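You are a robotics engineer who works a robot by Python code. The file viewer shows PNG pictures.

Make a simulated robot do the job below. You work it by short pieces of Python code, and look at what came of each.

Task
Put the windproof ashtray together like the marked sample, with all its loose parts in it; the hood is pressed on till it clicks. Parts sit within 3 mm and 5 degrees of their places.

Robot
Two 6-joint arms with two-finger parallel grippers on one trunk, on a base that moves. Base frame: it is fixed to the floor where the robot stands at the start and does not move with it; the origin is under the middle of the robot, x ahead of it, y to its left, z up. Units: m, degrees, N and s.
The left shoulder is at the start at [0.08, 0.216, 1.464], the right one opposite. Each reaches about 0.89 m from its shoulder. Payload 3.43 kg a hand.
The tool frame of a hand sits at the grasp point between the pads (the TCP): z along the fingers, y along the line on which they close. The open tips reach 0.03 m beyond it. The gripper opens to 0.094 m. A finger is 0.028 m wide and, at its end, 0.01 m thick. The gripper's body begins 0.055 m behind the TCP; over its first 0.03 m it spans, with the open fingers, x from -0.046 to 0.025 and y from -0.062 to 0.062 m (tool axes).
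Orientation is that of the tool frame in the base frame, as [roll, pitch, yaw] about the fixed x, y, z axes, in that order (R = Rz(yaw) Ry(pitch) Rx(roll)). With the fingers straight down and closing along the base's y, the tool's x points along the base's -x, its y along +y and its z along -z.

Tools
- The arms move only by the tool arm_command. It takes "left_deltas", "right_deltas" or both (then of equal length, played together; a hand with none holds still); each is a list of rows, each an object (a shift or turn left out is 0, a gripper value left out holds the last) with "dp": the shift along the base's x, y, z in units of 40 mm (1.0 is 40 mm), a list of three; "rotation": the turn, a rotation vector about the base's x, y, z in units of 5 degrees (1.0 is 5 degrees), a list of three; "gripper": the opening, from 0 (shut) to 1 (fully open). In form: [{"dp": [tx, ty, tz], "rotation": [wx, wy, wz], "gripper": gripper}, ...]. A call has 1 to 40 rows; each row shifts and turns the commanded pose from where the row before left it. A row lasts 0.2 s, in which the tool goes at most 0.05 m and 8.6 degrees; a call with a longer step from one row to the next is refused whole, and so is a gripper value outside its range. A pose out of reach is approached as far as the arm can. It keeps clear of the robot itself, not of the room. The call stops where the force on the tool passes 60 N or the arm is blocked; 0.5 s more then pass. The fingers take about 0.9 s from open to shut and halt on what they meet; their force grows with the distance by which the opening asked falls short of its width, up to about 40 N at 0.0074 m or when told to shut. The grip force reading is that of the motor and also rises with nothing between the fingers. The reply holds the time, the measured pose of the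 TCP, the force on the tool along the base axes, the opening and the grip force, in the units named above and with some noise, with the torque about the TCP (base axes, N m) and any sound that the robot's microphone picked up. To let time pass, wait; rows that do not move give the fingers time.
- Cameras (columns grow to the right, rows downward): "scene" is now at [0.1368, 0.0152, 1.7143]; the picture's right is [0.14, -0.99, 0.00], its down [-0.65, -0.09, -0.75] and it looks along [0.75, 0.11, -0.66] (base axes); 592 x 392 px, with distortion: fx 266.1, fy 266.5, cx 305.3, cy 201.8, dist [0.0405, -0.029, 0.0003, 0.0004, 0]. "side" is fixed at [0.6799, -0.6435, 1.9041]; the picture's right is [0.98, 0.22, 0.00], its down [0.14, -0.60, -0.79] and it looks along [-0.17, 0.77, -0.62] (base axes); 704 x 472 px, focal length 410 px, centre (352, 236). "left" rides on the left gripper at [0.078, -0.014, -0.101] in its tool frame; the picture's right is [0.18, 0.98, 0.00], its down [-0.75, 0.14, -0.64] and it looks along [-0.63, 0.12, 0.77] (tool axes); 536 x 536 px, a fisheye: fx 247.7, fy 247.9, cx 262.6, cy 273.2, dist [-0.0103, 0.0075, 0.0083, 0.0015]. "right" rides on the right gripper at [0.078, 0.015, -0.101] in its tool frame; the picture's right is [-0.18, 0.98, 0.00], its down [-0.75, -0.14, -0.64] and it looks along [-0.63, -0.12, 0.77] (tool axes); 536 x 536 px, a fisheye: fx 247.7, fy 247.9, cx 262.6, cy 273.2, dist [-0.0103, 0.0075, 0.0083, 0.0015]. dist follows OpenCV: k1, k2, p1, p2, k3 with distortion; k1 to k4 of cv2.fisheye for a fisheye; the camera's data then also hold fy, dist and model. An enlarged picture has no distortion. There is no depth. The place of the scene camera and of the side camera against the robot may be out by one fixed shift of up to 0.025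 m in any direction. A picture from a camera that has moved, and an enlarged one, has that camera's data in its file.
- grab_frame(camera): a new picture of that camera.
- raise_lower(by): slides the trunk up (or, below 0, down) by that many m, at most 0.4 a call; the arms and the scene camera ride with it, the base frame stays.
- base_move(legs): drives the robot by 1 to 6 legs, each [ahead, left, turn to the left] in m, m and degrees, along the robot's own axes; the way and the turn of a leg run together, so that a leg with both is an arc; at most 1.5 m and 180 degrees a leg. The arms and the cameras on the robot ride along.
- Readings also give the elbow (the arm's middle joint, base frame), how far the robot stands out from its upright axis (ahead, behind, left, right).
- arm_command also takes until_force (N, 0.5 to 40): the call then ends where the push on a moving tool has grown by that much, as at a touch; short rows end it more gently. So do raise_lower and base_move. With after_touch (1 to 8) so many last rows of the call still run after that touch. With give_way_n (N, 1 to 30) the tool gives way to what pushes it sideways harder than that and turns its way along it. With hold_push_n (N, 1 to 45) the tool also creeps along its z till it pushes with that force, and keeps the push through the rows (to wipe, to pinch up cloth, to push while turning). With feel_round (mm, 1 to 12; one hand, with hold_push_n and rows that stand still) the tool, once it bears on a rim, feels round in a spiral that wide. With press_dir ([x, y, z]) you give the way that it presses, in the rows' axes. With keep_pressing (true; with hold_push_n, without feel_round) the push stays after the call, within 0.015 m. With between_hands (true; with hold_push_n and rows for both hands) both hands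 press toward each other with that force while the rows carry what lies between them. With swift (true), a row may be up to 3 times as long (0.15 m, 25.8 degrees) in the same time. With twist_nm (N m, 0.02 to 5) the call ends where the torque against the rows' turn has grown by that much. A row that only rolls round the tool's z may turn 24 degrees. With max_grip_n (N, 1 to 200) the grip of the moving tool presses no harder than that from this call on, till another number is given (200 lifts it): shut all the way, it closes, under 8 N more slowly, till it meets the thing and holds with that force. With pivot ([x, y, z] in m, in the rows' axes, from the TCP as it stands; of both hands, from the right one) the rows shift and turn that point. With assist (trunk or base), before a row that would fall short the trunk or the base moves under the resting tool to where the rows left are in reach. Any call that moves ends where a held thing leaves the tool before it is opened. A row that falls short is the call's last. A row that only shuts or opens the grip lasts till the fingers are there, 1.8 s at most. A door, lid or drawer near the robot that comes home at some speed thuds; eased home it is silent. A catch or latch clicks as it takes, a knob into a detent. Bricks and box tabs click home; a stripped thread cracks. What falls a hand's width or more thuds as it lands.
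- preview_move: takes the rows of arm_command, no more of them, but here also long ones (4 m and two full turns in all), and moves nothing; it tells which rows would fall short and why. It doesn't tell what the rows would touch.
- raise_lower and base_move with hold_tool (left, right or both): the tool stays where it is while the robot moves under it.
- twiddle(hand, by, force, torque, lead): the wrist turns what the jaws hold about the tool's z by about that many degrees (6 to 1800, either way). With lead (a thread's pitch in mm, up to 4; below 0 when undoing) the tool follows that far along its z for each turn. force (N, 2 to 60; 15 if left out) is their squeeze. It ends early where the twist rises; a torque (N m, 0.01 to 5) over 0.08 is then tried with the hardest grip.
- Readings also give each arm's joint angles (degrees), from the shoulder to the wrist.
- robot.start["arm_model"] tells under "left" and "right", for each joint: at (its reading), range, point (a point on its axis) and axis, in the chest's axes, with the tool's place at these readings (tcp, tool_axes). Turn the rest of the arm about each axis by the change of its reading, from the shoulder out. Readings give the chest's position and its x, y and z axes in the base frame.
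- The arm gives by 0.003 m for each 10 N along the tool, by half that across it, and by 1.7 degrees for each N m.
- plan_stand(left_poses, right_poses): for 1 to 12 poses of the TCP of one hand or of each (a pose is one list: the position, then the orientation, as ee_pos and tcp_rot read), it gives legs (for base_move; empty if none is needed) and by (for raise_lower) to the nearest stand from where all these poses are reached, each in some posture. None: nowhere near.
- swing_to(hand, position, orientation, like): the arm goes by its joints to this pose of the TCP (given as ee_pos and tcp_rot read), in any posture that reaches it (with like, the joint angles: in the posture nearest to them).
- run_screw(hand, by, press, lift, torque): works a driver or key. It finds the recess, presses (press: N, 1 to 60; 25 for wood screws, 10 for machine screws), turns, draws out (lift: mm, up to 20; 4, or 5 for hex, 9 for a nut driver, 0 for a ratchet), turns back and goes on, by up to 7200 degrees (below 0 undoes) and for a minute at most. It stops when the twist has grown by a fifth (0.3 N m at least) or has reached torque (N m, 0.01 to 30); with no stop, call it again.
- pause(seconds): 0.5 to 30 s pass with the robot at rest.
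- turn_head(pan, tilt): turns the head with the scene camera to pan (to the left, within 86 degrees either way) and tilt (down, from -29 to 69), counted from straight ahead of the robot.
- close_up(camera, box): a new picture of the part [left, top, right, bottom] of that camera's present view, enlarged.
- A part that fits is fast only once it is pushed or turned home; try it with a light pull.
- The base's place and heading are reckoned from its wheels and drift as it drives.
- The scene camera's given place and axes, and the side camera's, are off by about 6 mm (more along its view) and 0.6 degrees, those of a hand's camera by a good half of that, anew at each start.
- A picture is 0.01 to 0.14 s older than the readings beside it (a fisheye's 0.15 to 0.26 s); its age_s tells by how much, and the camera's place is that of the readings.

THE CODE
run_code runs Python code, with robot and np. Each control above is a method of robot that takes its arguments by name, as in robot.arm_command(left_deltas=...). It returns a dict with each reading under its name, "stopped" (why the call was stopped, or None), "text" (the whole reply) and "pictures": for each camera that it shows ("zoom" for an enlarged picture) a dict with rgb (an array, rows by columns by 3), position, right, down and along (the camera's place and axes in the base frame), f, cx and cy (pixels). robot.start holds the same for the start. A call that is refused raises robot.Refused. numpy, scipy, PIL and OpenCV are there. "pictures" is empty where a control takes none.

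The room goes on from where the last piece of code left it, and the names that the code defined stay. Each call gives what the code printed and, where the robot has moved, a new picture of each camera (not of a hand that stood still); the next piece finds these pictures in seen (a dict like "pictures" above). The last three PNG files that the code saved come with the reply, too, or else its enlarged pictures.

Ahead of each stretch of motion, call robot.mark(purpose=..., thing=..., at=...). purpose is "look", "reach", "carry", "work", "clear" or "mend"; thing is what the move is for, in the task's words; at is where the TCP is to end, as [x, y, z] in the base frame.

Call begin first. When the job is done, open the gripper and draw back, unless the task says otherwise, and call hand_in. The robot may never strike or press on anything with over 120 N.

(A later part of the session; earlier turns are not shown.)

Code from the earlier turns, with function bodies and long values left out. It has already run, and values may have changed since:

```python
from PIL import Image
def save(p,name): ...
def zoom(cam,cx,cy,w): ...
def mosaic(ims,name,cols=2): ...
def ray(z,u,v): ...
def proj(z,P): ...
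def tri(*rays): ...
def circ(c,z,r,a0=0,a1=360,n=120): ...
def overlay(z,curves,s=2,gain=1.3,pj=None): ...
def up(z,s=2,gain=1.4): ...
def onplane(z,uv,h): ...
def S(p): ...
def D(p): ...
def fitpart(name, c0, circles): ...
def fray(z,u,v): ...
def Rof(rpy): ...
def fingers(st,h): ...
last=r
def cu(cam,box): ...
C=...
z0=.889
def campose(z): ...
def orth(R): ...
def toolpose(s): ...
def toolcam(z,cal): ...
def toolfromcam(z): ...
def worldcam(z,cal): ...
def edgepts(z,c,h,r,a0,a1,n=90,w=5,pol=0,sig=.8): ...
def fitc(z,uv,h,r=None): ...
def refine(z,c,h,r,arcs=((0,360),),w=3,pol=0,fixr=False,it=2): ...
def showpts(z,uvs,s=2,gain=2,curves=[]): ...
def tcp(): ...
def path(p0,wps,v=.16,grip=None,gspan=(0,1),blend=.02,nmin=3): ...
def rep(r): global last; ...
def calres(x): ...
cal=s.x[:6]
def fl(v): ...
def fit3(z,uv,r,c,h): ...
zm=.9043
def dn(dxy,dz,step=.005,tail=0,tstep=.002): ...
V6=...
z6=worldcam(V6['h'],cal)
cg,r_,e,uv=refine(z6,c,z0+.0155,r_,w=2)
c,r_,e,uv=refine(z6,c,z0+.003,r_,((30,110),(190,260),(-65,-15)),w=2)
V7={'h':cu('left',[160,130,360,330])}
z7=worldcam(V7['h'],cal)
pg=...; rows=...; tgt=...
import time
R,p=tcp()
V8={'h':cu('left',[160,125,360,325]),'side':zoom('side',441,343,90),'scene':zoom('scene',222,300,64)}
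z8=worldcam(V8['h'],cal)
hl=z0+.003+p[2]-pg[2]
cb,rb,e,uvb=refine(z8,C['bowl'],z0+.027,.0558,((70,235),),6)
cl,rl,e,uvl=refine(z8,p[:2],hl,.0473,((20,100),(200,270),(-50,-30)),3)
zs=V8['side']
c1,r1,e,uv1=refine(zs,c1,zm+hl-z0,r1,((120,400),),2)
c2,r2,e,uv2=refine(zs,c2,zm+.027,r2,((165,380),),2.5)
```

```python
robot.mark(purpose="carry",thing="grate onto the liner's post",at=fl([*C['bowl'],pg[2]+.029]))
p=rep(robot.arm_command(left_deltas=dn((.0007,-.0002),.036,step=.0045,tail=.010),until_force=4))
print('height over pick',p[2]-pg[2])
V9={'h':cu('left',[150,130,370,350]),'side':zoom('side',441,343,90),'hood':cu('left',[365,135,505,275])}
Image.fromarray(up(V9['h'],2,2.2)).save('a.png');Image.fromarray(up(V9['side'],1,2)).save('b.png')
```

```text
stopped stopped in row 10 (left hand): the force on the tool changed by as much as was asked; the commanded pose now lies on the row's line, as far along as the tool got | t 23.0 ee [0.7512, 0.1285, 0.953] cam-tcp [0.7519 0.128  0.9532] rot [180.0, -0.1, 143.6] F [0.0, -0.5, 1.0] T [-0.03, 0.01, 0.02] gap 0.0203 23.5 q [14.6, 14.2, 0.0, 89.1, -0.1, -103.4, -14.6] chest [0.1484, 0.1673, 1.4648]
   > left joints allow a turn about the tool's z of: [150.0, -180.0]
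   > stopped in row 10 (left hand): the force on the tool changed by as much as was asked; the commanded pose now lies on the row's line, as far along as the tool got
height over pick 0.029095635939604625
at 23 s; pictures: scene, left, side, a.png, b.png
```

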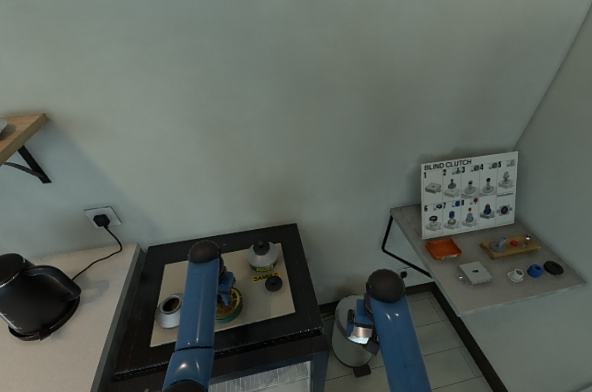

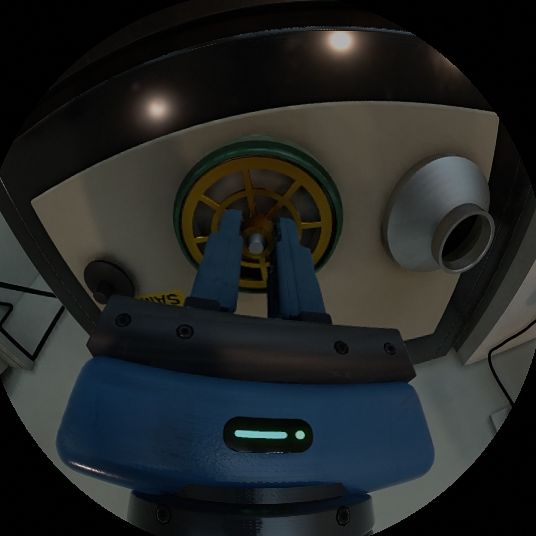

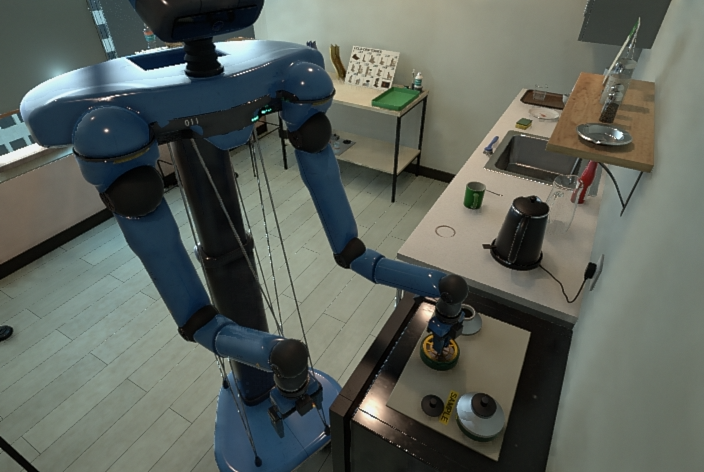

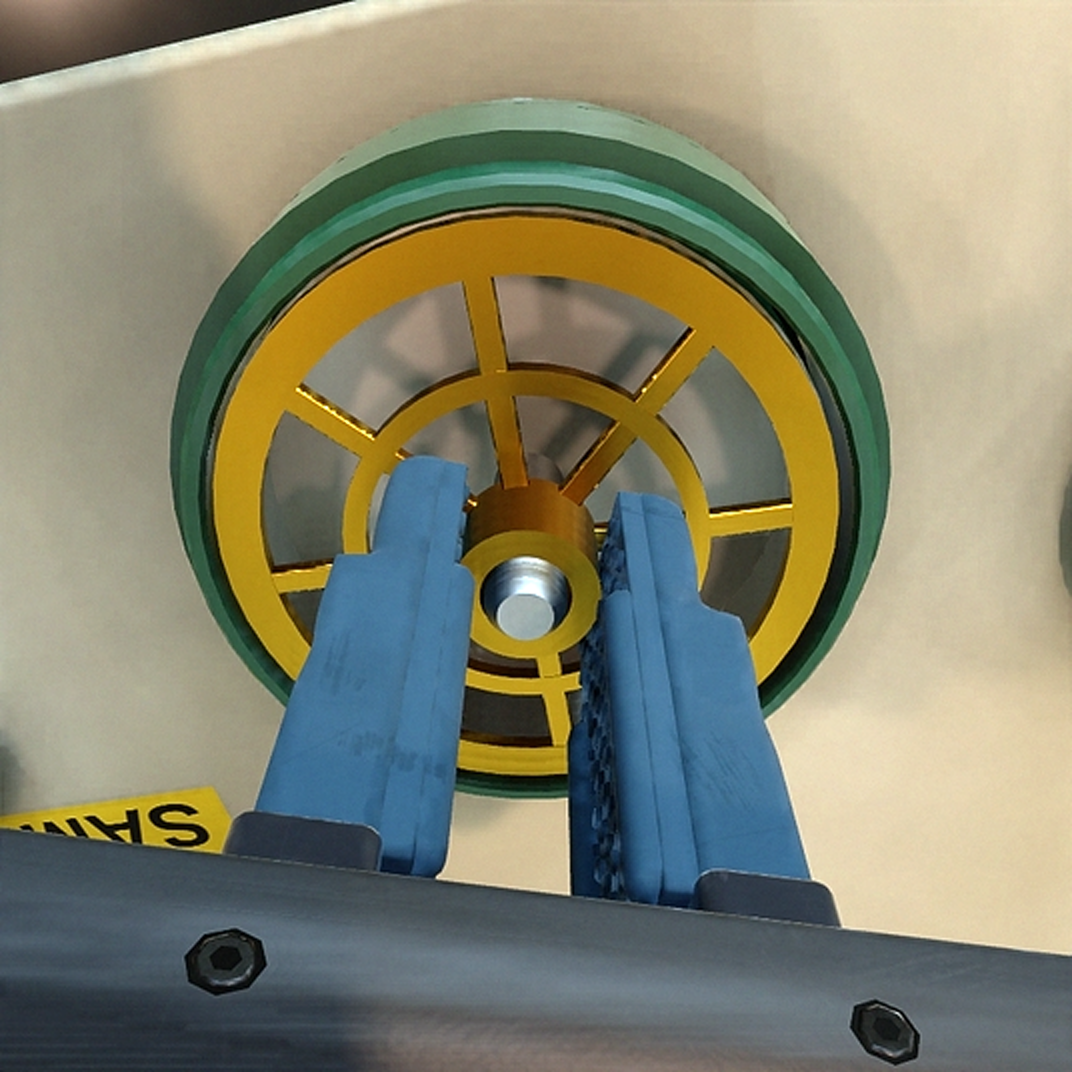

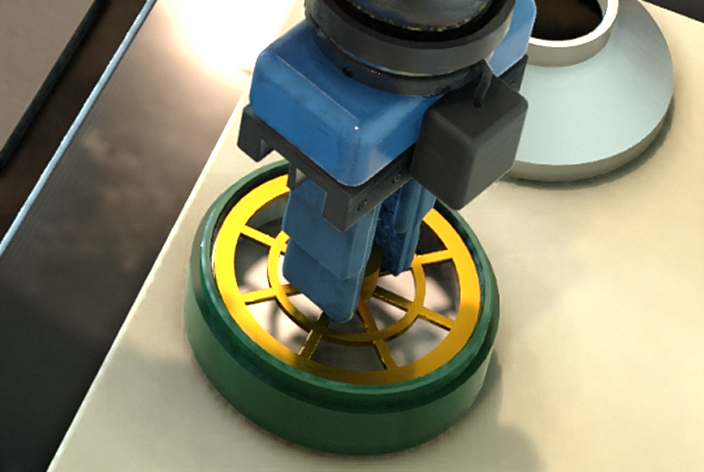

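```python
zh=worldcam(V9['hood'],cal)
ch,r_,e,uv=refine(zh,C['hood'],z0+.045,.029,((0,360),),6,it=3);print('hood',ch,r_,e)
robot.mark(purpose="clear",thing="grate on the liner",at=fl(p))
p=rep(robot.arm_command(left_deltas=[{'gripper':.42}]))
tgt=[*C['hood'],z0+.087]
robot.mark(purpose="reach",thing="hood",at=fl([*C['hood'],z0+.0645]))
rows=path(p,[[p[0],p[1],z0+.106],[*C['hood'],z0+.106],tgt],v=.18,blend=.025,grip=.84,gspan=(.3,1))+[{}]
print(robot.preview_move(left_deltas=rows)['text'])
p=rep(robot.arm_command(left_deltas=rows))
V10={'h':cu('left',[165,125,355,315]),'side':zoom('side',462,310,90),'sideb':zoom('side',441,343,90),'scene':zoom('scene',222,300,64)}
z10=worldcam(V10['h'],cal)
Image.fromarray(overlay(z10,[circ(C['hood'],z0+.045,.029),circ(C['hood'],z0+.009,.057)],2,1.8)).save('a.png')
mosaic([up(V10['side'],1,1.8),up(V10['scene'],1,1.8),up(V10['sideb'],1,1.8)],'b.png')
```

```text
hood [0.815  0.2711] 0.028698586794074603 8.111918732598561e-06
stopped None | t 23.8 ee [0.7513, 0.1284, 0.9525] cam-tcp [0.7521 0.1279 0.9526] rot [180.0, -0.2, 143.6] F [0.1, -0.4, -0.2] T [0.02, -0.04, 0.0] gap 0.0396 0.0 q [14.6, 14.2, 0.0, 89.0, -0.1, -103.4, -14.5] chest [0.1485, 0.1673, 1.4649]
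   > left_mean force: [0.16, 0.0, 0.8]
   > left joints allow a turn about the tool's z of: [150.0, -180.0]
every row is in reach
stopped None | t 25.9 ee [0.8155, 0.2737, 0.9759] cam-tcp [0.8151 0.2724 0.9775] rot [-179.9, -0.2, 143.6] F [0.1, 0.1, 0.6] T [0.03, 0.01, -0.02] gap 0.0786 0.0 q [34.0, 20.0, 0.0, 84.9, -0.1, -105.1, -34.0] chest [0.1485, 0.1673, 1.4649]
   > left joints allow a turn about the tool's z of: [130.0, -200.0]
at 26 s; pictures: scene, left, side, a.png, b.png
```

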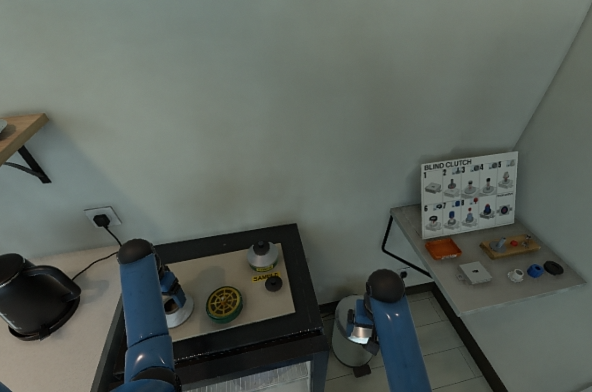

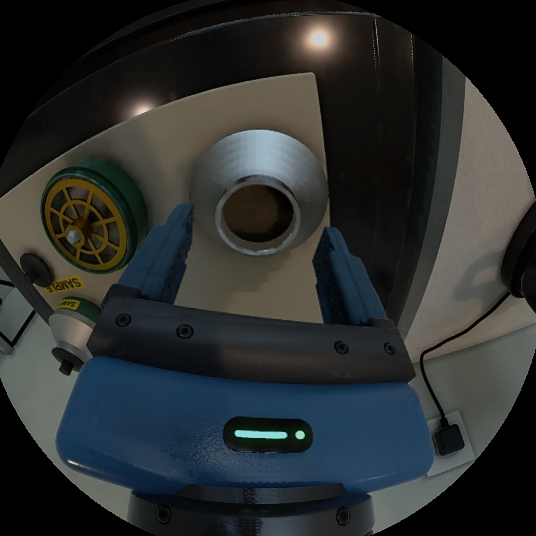

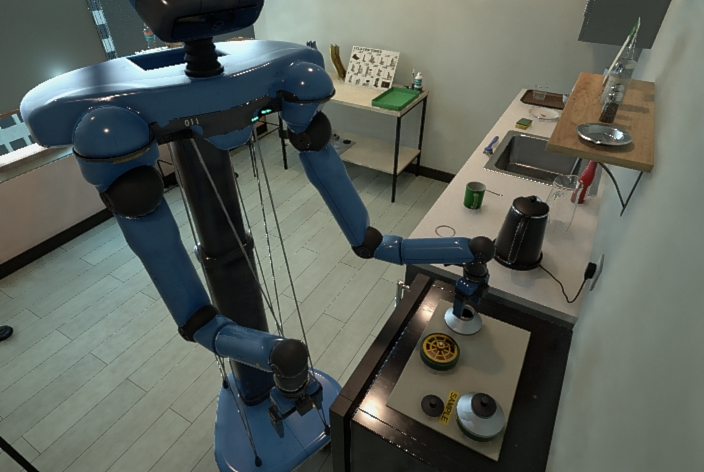

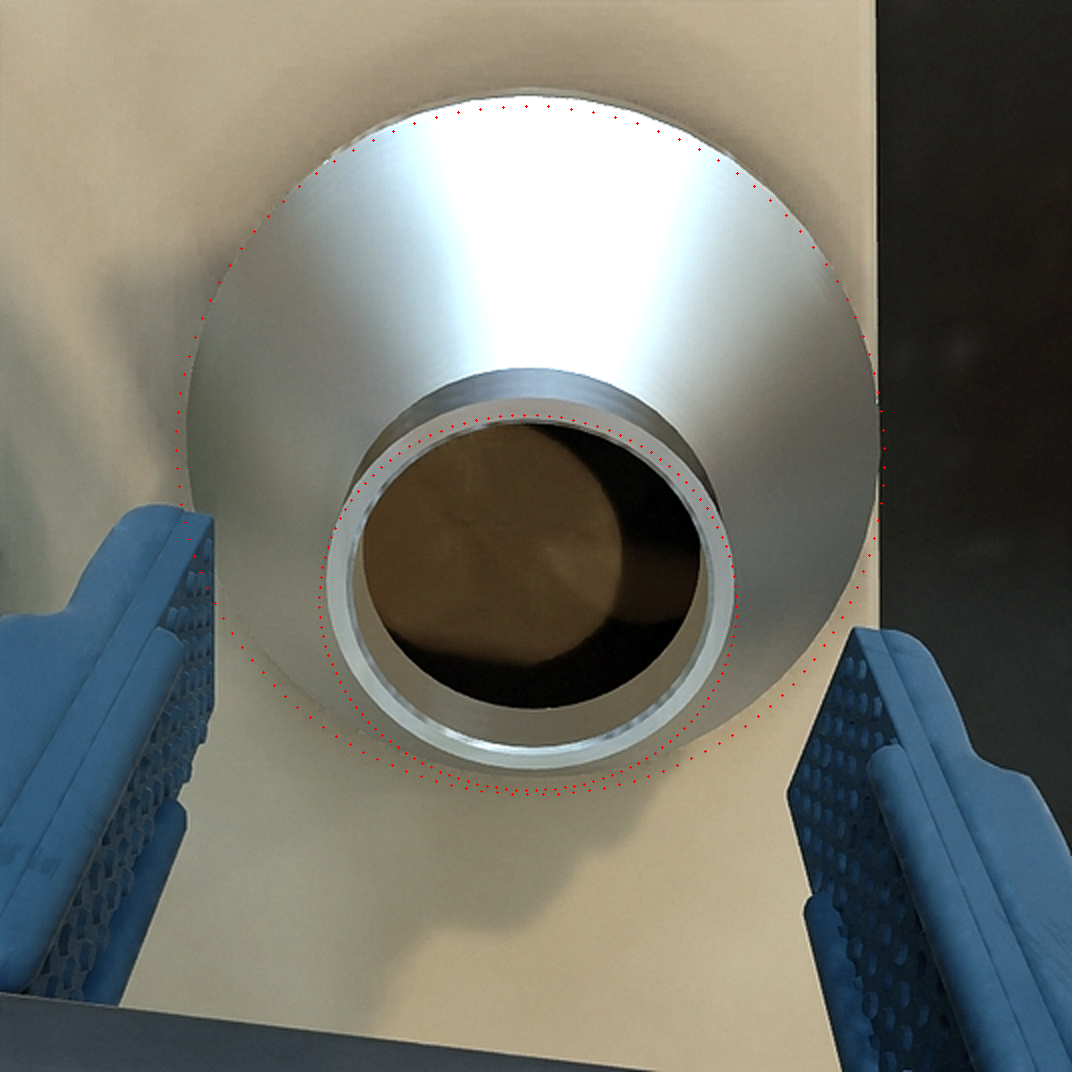

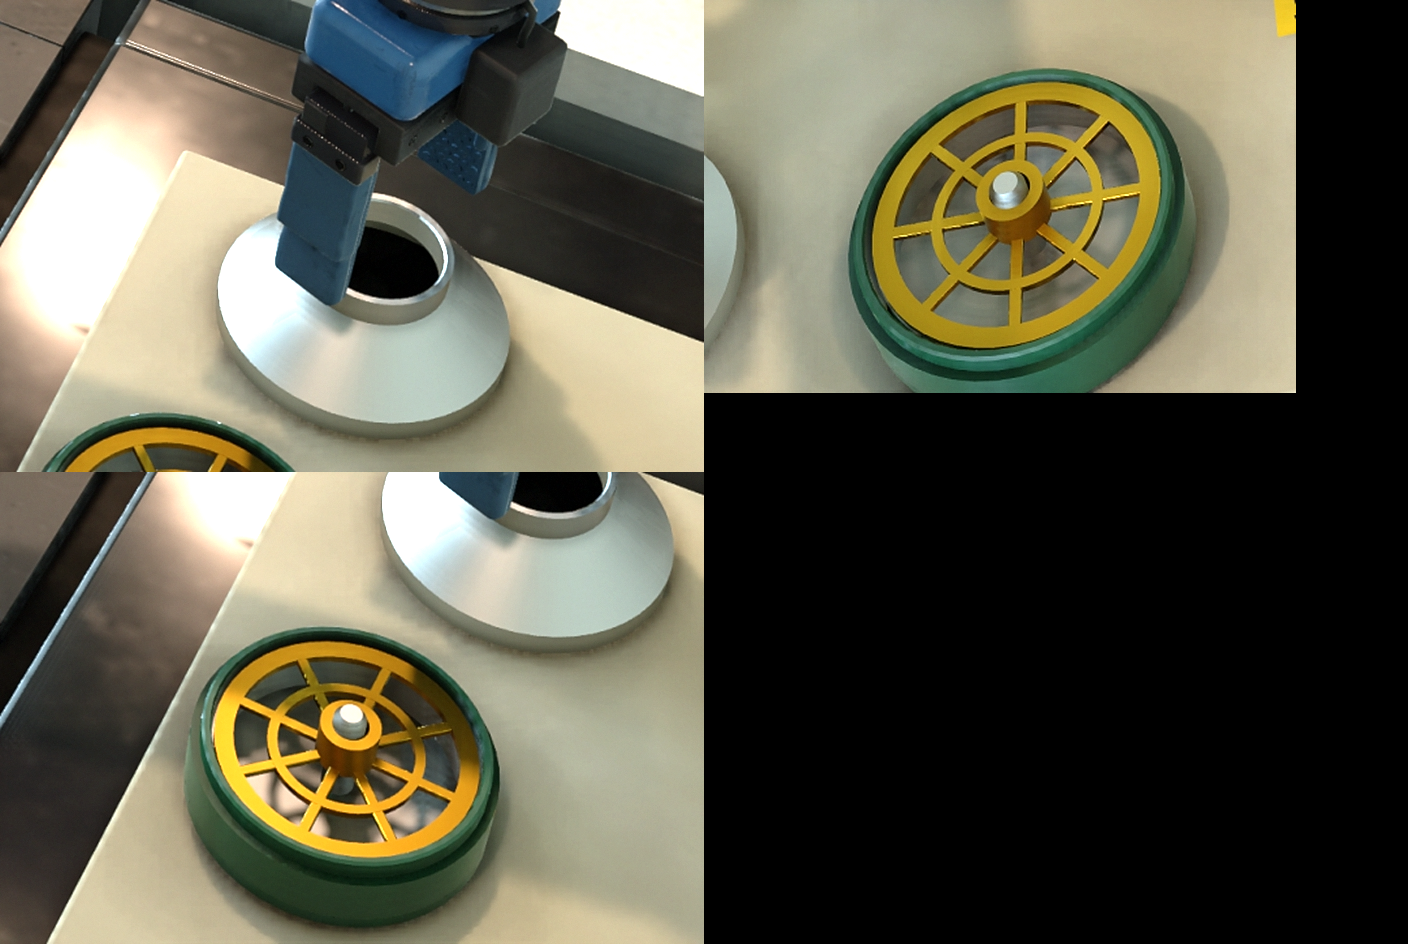

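```python
c,r_,e=fitc(z10,S([(326,580),(734,580),(530,397),(530,769)]),z0+.045);c,r_,e,uv=refine(z10,c,z0+.045,r_,w=2);print(c,r_,e,fit3(z10,uv,.0289,c,z0))
c,r_,e=fitc(z10,S([(187,420),(880,420),(530,96)]),z0+.009);c,r_,e,uv=refine(z10,c,z0+.009,r_,((30,240),),w=2);print(c,r_,e,fit3(z10,uv,.0568,c,z0))
zs=V10['side']
c,r_,e,uv=refine(zs,np.array([.8318,.259]),zm+.009,.0566,((160,390),),4);print('side hood',c,r_,e,'rel bowl',c-c2)
print(refine(V10['sideb'],c2,zm+.027,r2,((165,380),),2.5)[:3])
d=np.array([*C['bowl'],z0+.0645+.066])-p
print(robot.preview_move(left_deltas=[{'dp':list(d/.04)}])['text'])
```

```text
[0.8133 0.2737] 0.02802270839267503 4.249256019328573e-06 [0.8154 0.2726 0.9295]
[0.8138 0.2735] 0.05539901149463845 1.31242769873946e-05 [0.8155 0.2726 0.8934]
side hood [0.8314 0.2596] 0.056743734583751426 5.189829611070007e-05 rel bowl [0.0667 0.1423]
(array([0.7647, 0.1173]), np.float64(0.05557836270619606), np.float64(5.640381785412124e-05))
every row is in reach
at 26 s; pictures: scene, side
```

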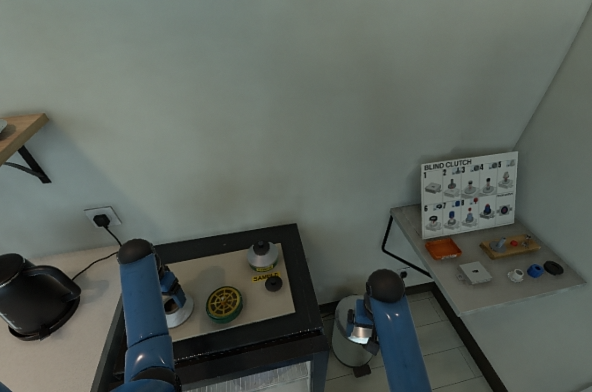

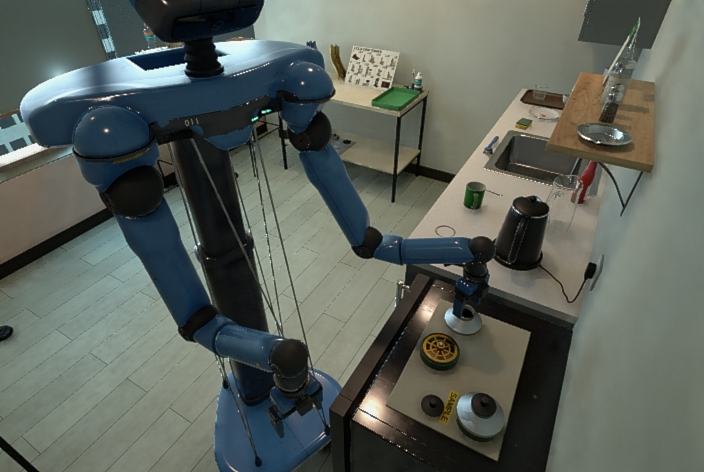

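```python
C['hood']=np.array([.8155,.2726])
tgt=[*C['hood'],z0+.0645]
robot.mark(purpose="reach",thing="hood",at=fl(tgt))
p=rep(robot.arm_command(left_deltas=path([p[0],p[1],.9762],[tgt],v=.06)+[{'gripper':0.0}],max_grip_n=200))
V11={'h':cu('left',[150,125,370,345]),'side':zoom('side',462,310,90)}
z11=worldcam(V11['h'],cal)
Image.fromarray(overlay(z11,[circ(C['hood'],z0+.045,.029),circ(C['hood'],z0+.009,.057)],1,1.8)).save('a.png')
if .052<last['left_finger_gap']<.061:
    pg=p.copy()
    cbw=np.array([.7508,.1288])
    tgt=[*cbw,pg[2]+.043]
    robot.mark(purpose="carry",thing="hood onto the bowl",at=fl([*cbw,pg[2]+.031]))
    rows=path(p,[[p[0],p[1],pg[2]+.063],[*cbw,pg[2]+.063],tgt],v=.16,blend=.018)+[{}]
    p=rep(robot.arm_command(left_deltas=rows))
    V12={'h':cu('left',[150,115,370,335]),'side':zoom('side',441,343,90),'scene':zoom('scene',222,300,64)}
    Image.fromarray(overlay(worldcam(V12['h'],cal),[circ(C['bowl'],z0+.027,.0558),circ(p[:2],z0+.009+p[2]-pg[2],.057)],2,2.)).save('b.png')
    mosaic([up(V12['side'],2,1.8),up(V12['scene'],2,1.8)],'c.png',1)
```

```text
stopped None | t 28.4 ee [0.8169, 0.2733, 0.954] cam-tcp [0.8155 0.2721 0.9544] rot [180.0, -0.2, 143.6] F [-0.5, -0.7, 1.0] T [0.08, 0.01, -0.04] gap 0.0569 39.6 q [34.0, 19.7, 0.0, 81.3, -0.1, -101.2, -34.0] chest [0.1482, 0.1674, 1.4649]
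   > left joints allow a turn about the tool's z of: [130.0, -200.0]
stopped None | t 31.1 ee [0.7508, 0.1303, 0.9956] cam-tcp [0.7514 0.1306 0.9951] rot [180.0, -0.4, 143.6] F [-0.5, 0.8, -0.5] T [0.0, 0.02, 0.03] gap 0.0569 39.5 q [14.8, 15.3, 0.0, 95.2, 0.0, -110.8, -14.8] chest [0.1485, 0.1674, 1.4649]
   > left joints allow a turn about the tool's z of: [150.0, -180.0]
at 31 s; pictures: scene, left, side, a.png, b.png, c.png
```

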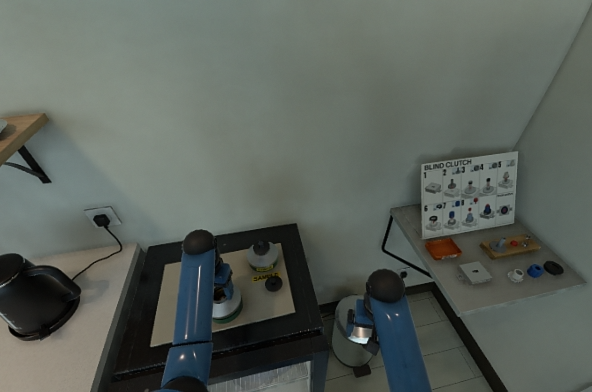

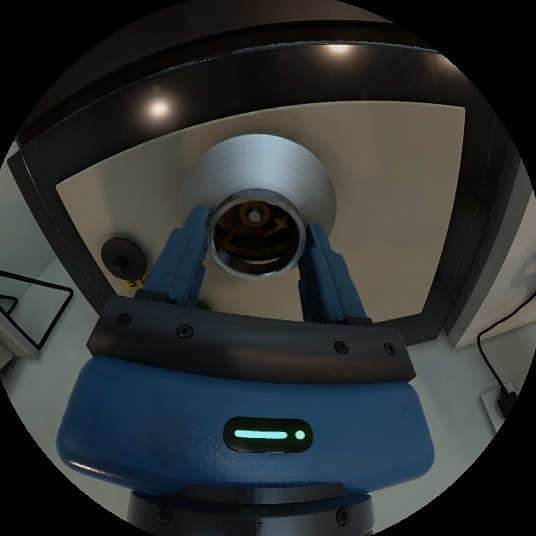

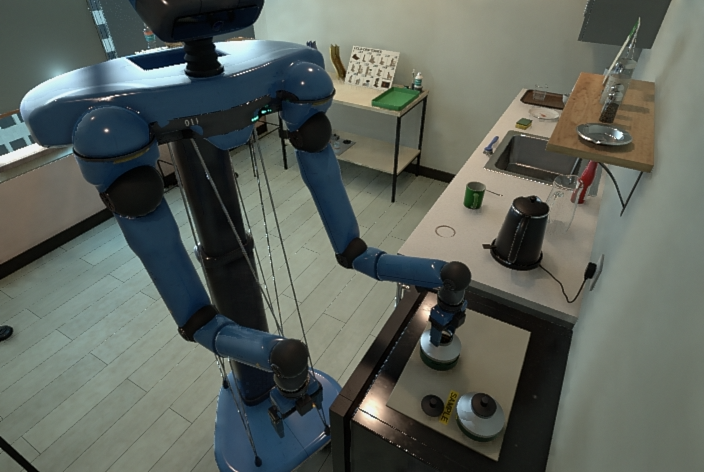

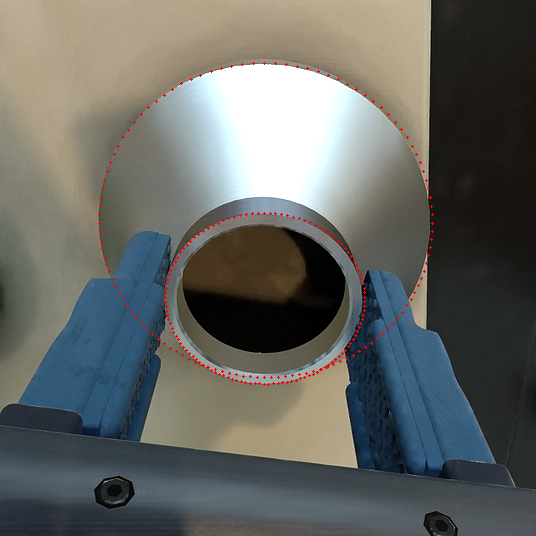

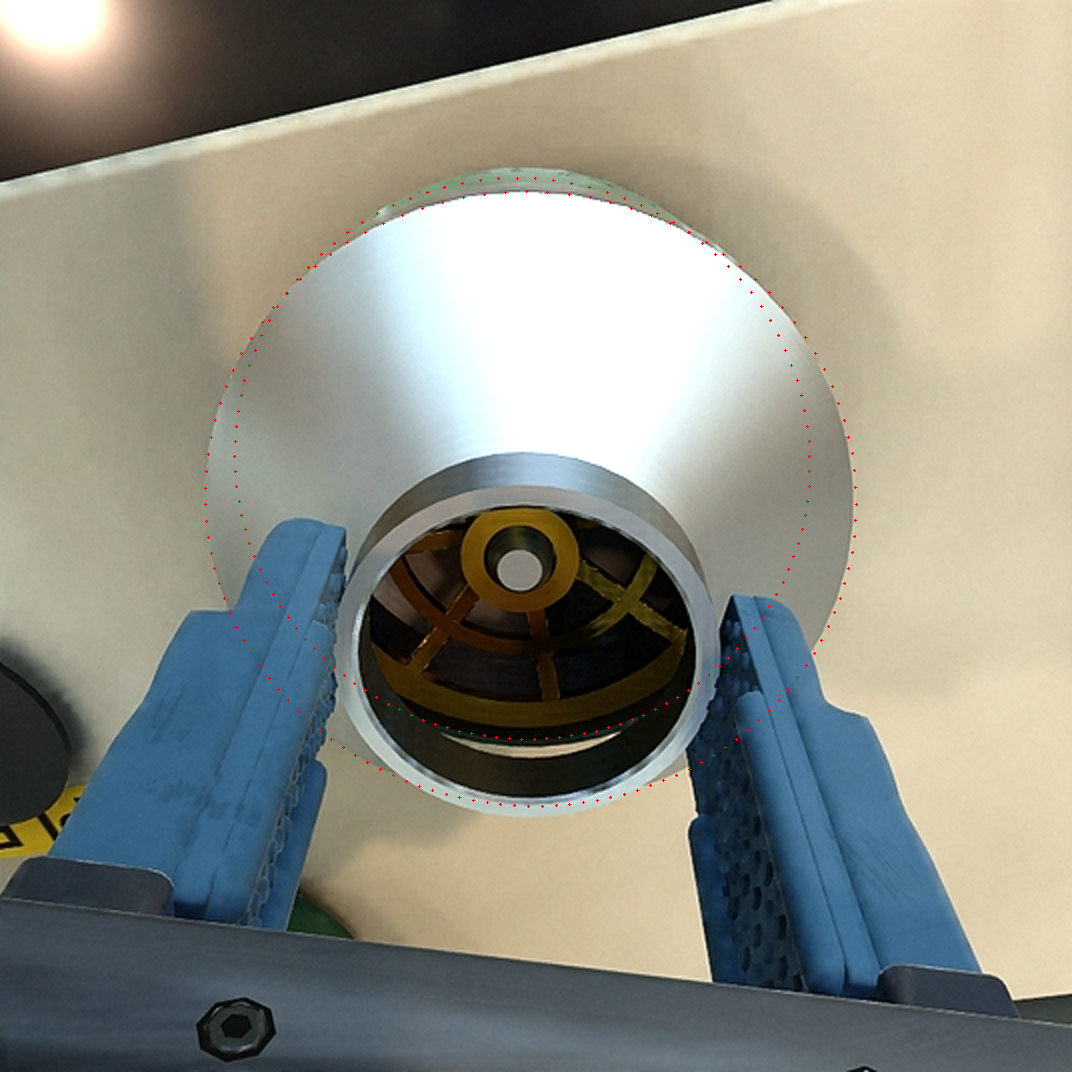

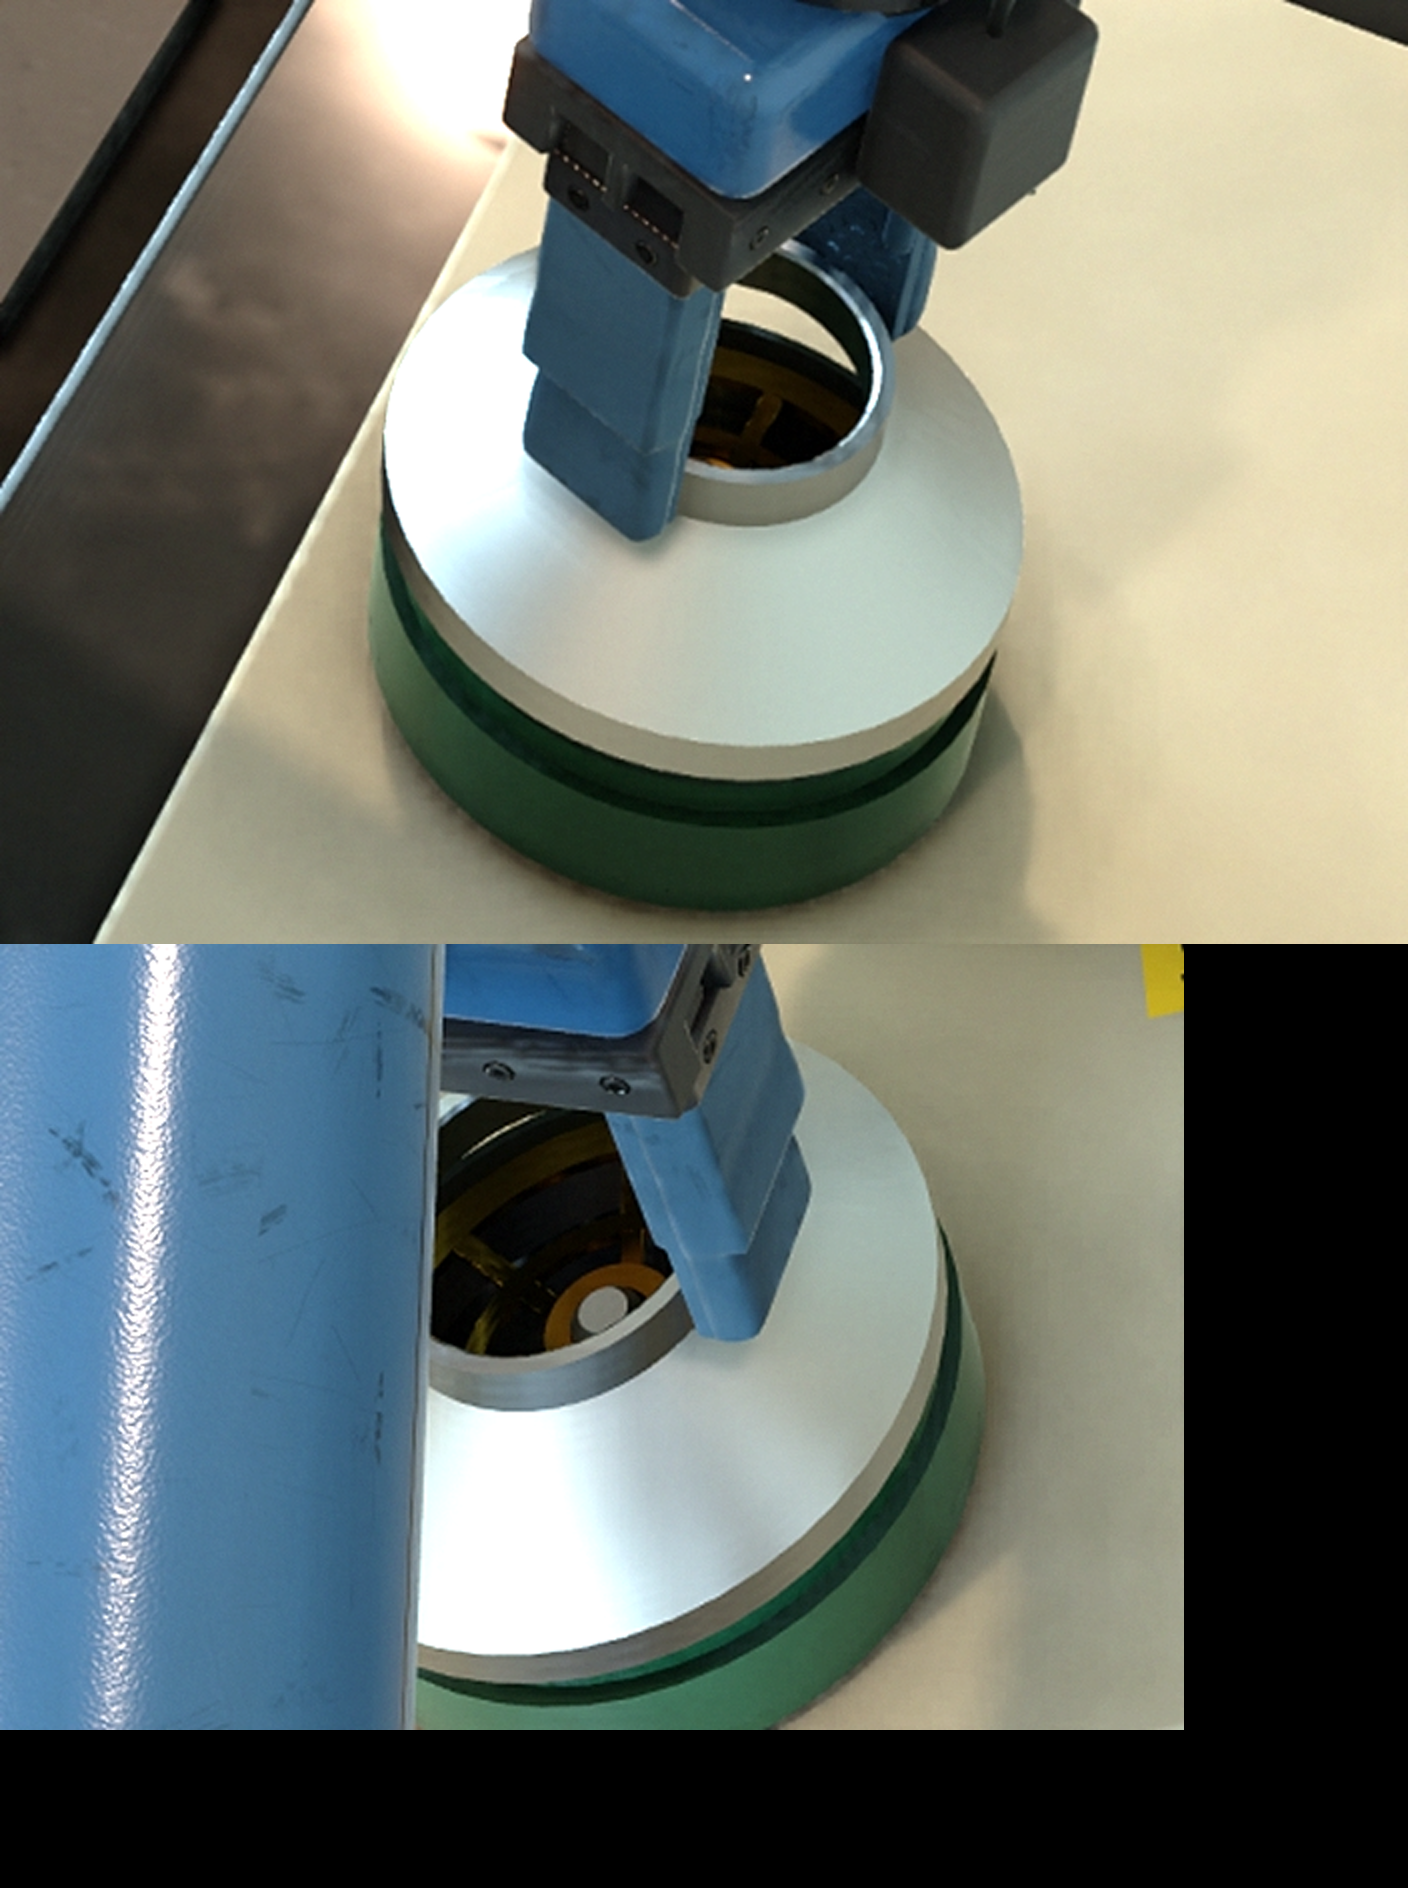

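```python
p=rep(robot.pause(seconds=.5))
V12={'h':cu('left',[150,115,370,335]),'side':zoom('side',441,343,90),'scene':zoom('scene',222,300,64)}
hl=z0+.009+p[2]-pg[2]
zs=V12['side']
c1,r1,e=fitc(zs,S([(385,425),(750,746),(1023,530),(500,262),(500,655)]),zm+hl-z0);c1,r1,e,uv1=refine(zs,c1,zm+hl-z0,r1,((130,390),),3);print(c1,r1,e)
c2,r2,e,uv2=refine(zs,c2,zm+.027,r2,((200,345),),2.5,fixr=True);print(c2,r2,e)
print('offset side',c2-c1)
zc=V12['scene']
c3,r3,e=fitc(zc,D([(938,1265),(500,1654),(800,1540),(860,1085)]),zm+hl-z0);c3,r3,e,uv3=refine(zc,c3,zm+hl-z0,r3,((160,320),),3);print(c3,r3,e)
zc0=V10['scene']
c4,r4,e=fitc(zc0,D([(960,1310),(550,1705),(800,1615)]),zm+.027);c4,r4,e,uv4=refine(zc0,c4,zm+.027,r4,((100,280),),4,it=3);print(c4,r4,e)
c4,r4,e,uv4=refine(zc,c4,zm+.027,r4,((155,275),),2,fixr=True);print(c4,r4,e)
print('offset scene',c4-c3)
z12=worldcam(V12['h'],cal)
cn,rn,e,uvn=refine(z12,p[:2],hl+.036,.029,w=3);print('neck',cn,rn,fit3(z12,uvn,.0289,cn,hl+.036),hl+.036)
ck,rk,e,uvk=refine(z12,p[:2],hl,.057,((60,220),),w=3);print('skirt',ck,rk)
cu_,ru,e,uvu=refine(z12,C['bowl'],z0+.0445,.0109,((-170,90),),w=5,it=3);print('hub',cu_,ru)
mosaic([showpts(zs,[uv1,uv2],1),showpts(zc,[uv3,uv4],1),showpts(z12,[uvn,uvk,uvu],1)],'a.png')
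```

```text
stopped None | t 31.6 ee [0.7509, 0.1304, 0.9957] cam-tcp [0.7515 0.1308 0.9952] rot [180.0, -0.4, 143.6] F [-1.1, 1.0, -1.2] T [0.0, -0.04, -0.01] gap 0.0569 40.2 q [14.8, 15.3, 0.0, 95.2, 0.0, -110.8, -14.8] chest [0.1486, 0.1675, 1.4649]
   > left_mean force: [-0.29, -0.42, -1.0]
[0.7645 0.1193] 0.05672843225471352 4.967014050588636e-05
[0.7648 0.1173] 0.055580209771989075 5.2388971124243955e-05
offset side [ 0.0003 -0.002 ]
[0.7603 0.122 ] 0.05667055757994057 5.164786301919966e-05
[0.76   0.1196] 0.05495064134639518 6.953924247785764e-05
[0.7601 0.1197] 0.05495064134639518 4.892348981254402e-05
offset scene [-0.0002 -0.0023]
neck [0.7512 0.1307] 0.02884082491138995 [0.7513 0.1306 0.9746] 0.9748519040202477
skirt [0.7512 0.1306] 0.05667078398494369
hub [0.7518 0.1282] 0.011031443631589975
at 32 s; pictures: scene, side, a.png
```

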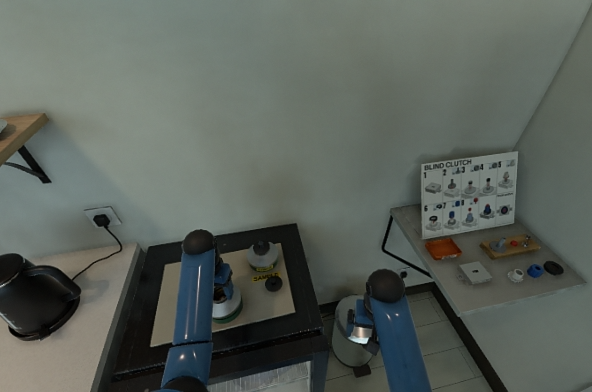

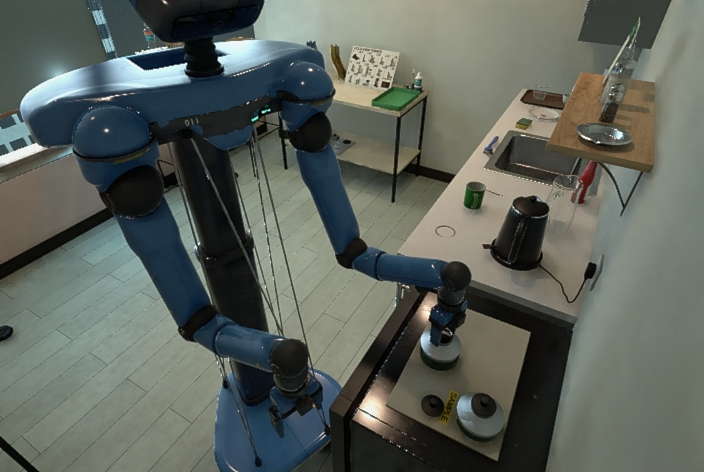

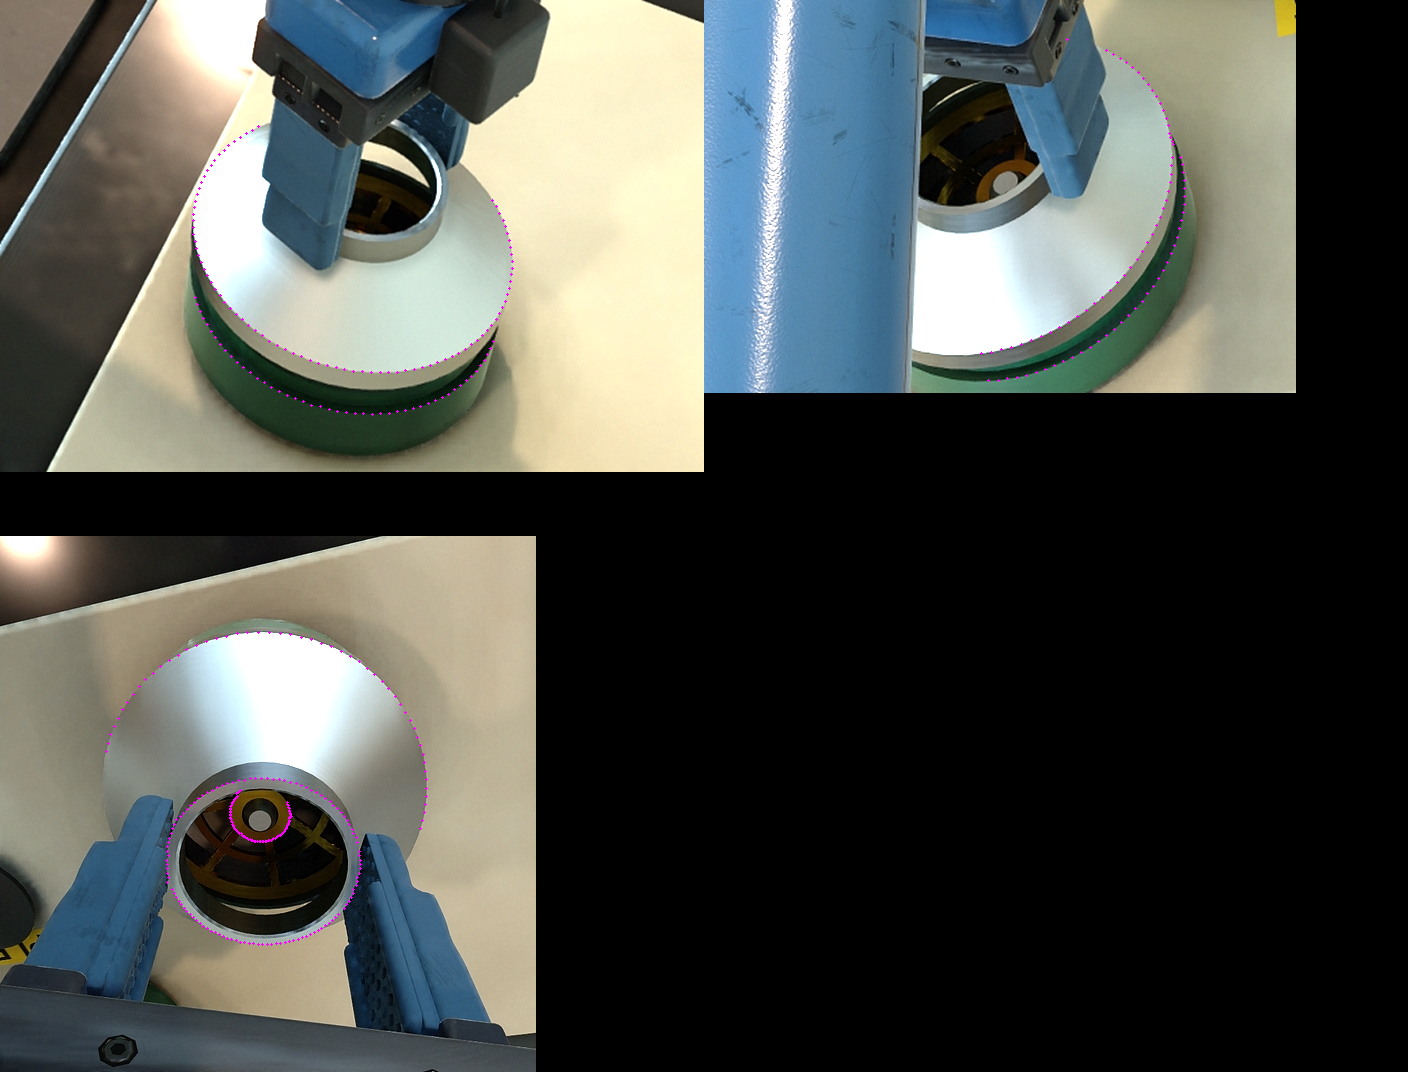

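```python
robot.mark(purpose="carry",thing="hood onto the bowl",at=fl([.7512,.1286,pg[2]+.030]))
p=rep(robot.arm_command(left_deltas=dn((0,-.0022),.016,step=.002),until_force=5))
print('height over pick',p[2]-pg[2])
def hoodcheck():
    V={'h':cu('left',[150,115,370,335]),'side':zoom('side',441,343,90),'scene':zoom('scene',224,303,64)}
    hl=z0+.009+p[2]-pg[2]
    zs=V['side'];zc=V['scene']
    a1,r1,e,uv1=refine(zs,c2,zm+hl-z0,.0567,((130,390),),5,it=3);print('side',a1-c2,r1,e)
    a3,r3,e,uv3=refine(zc,c4,zm+hl-z0,.0567,((160,320),),5,it=3);print('scene',a3-c4,r3,e)
    mosaic([showpts(zs,[uv1],2,1.8),showpts(zc,[uv3],2,1.8)],'a.png',1)
    return V
V13=hoodcheck()
```

```text
stopped stopped in row 8 (left hand): the force on the tool changed by as much as was asked; the commanded pose now lies on the row's line, as far along as the tool got | t 34.0 ee [0.752, 0.1302, 0.9825] cam-tcp [0.7517 0.1293 0.983 ] rot [-179.9, -0.3, 143.7] F [-1.3, 0.3, -2.5] T [-0.02, -0.04, 0.0] gap 0.0569 39.8 q [14.6, 15.0, 0.0, 93.2, -0.1, -108.5, -14.6] chest [0.1484, 0.1674, 1.4648]
   > left joints allow a turn about the tool's z of: [150.0, -180.0]
   > heard: snap
   > stopped in row 8 (left hand): the force on the tool changed by as much as was asked; the commanded pose now lies on the row's line, as far along as the tool got
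height over pick 0.028622215329232592
side [-0.0001 -0.0006] 0.05668434964200852 4.8339474187045206e-05
scene [0.0002 0.0005] 0.05665422112100263 3.631787340723641e-05
at 34 s; pictures: scene, left, side, a.png
```

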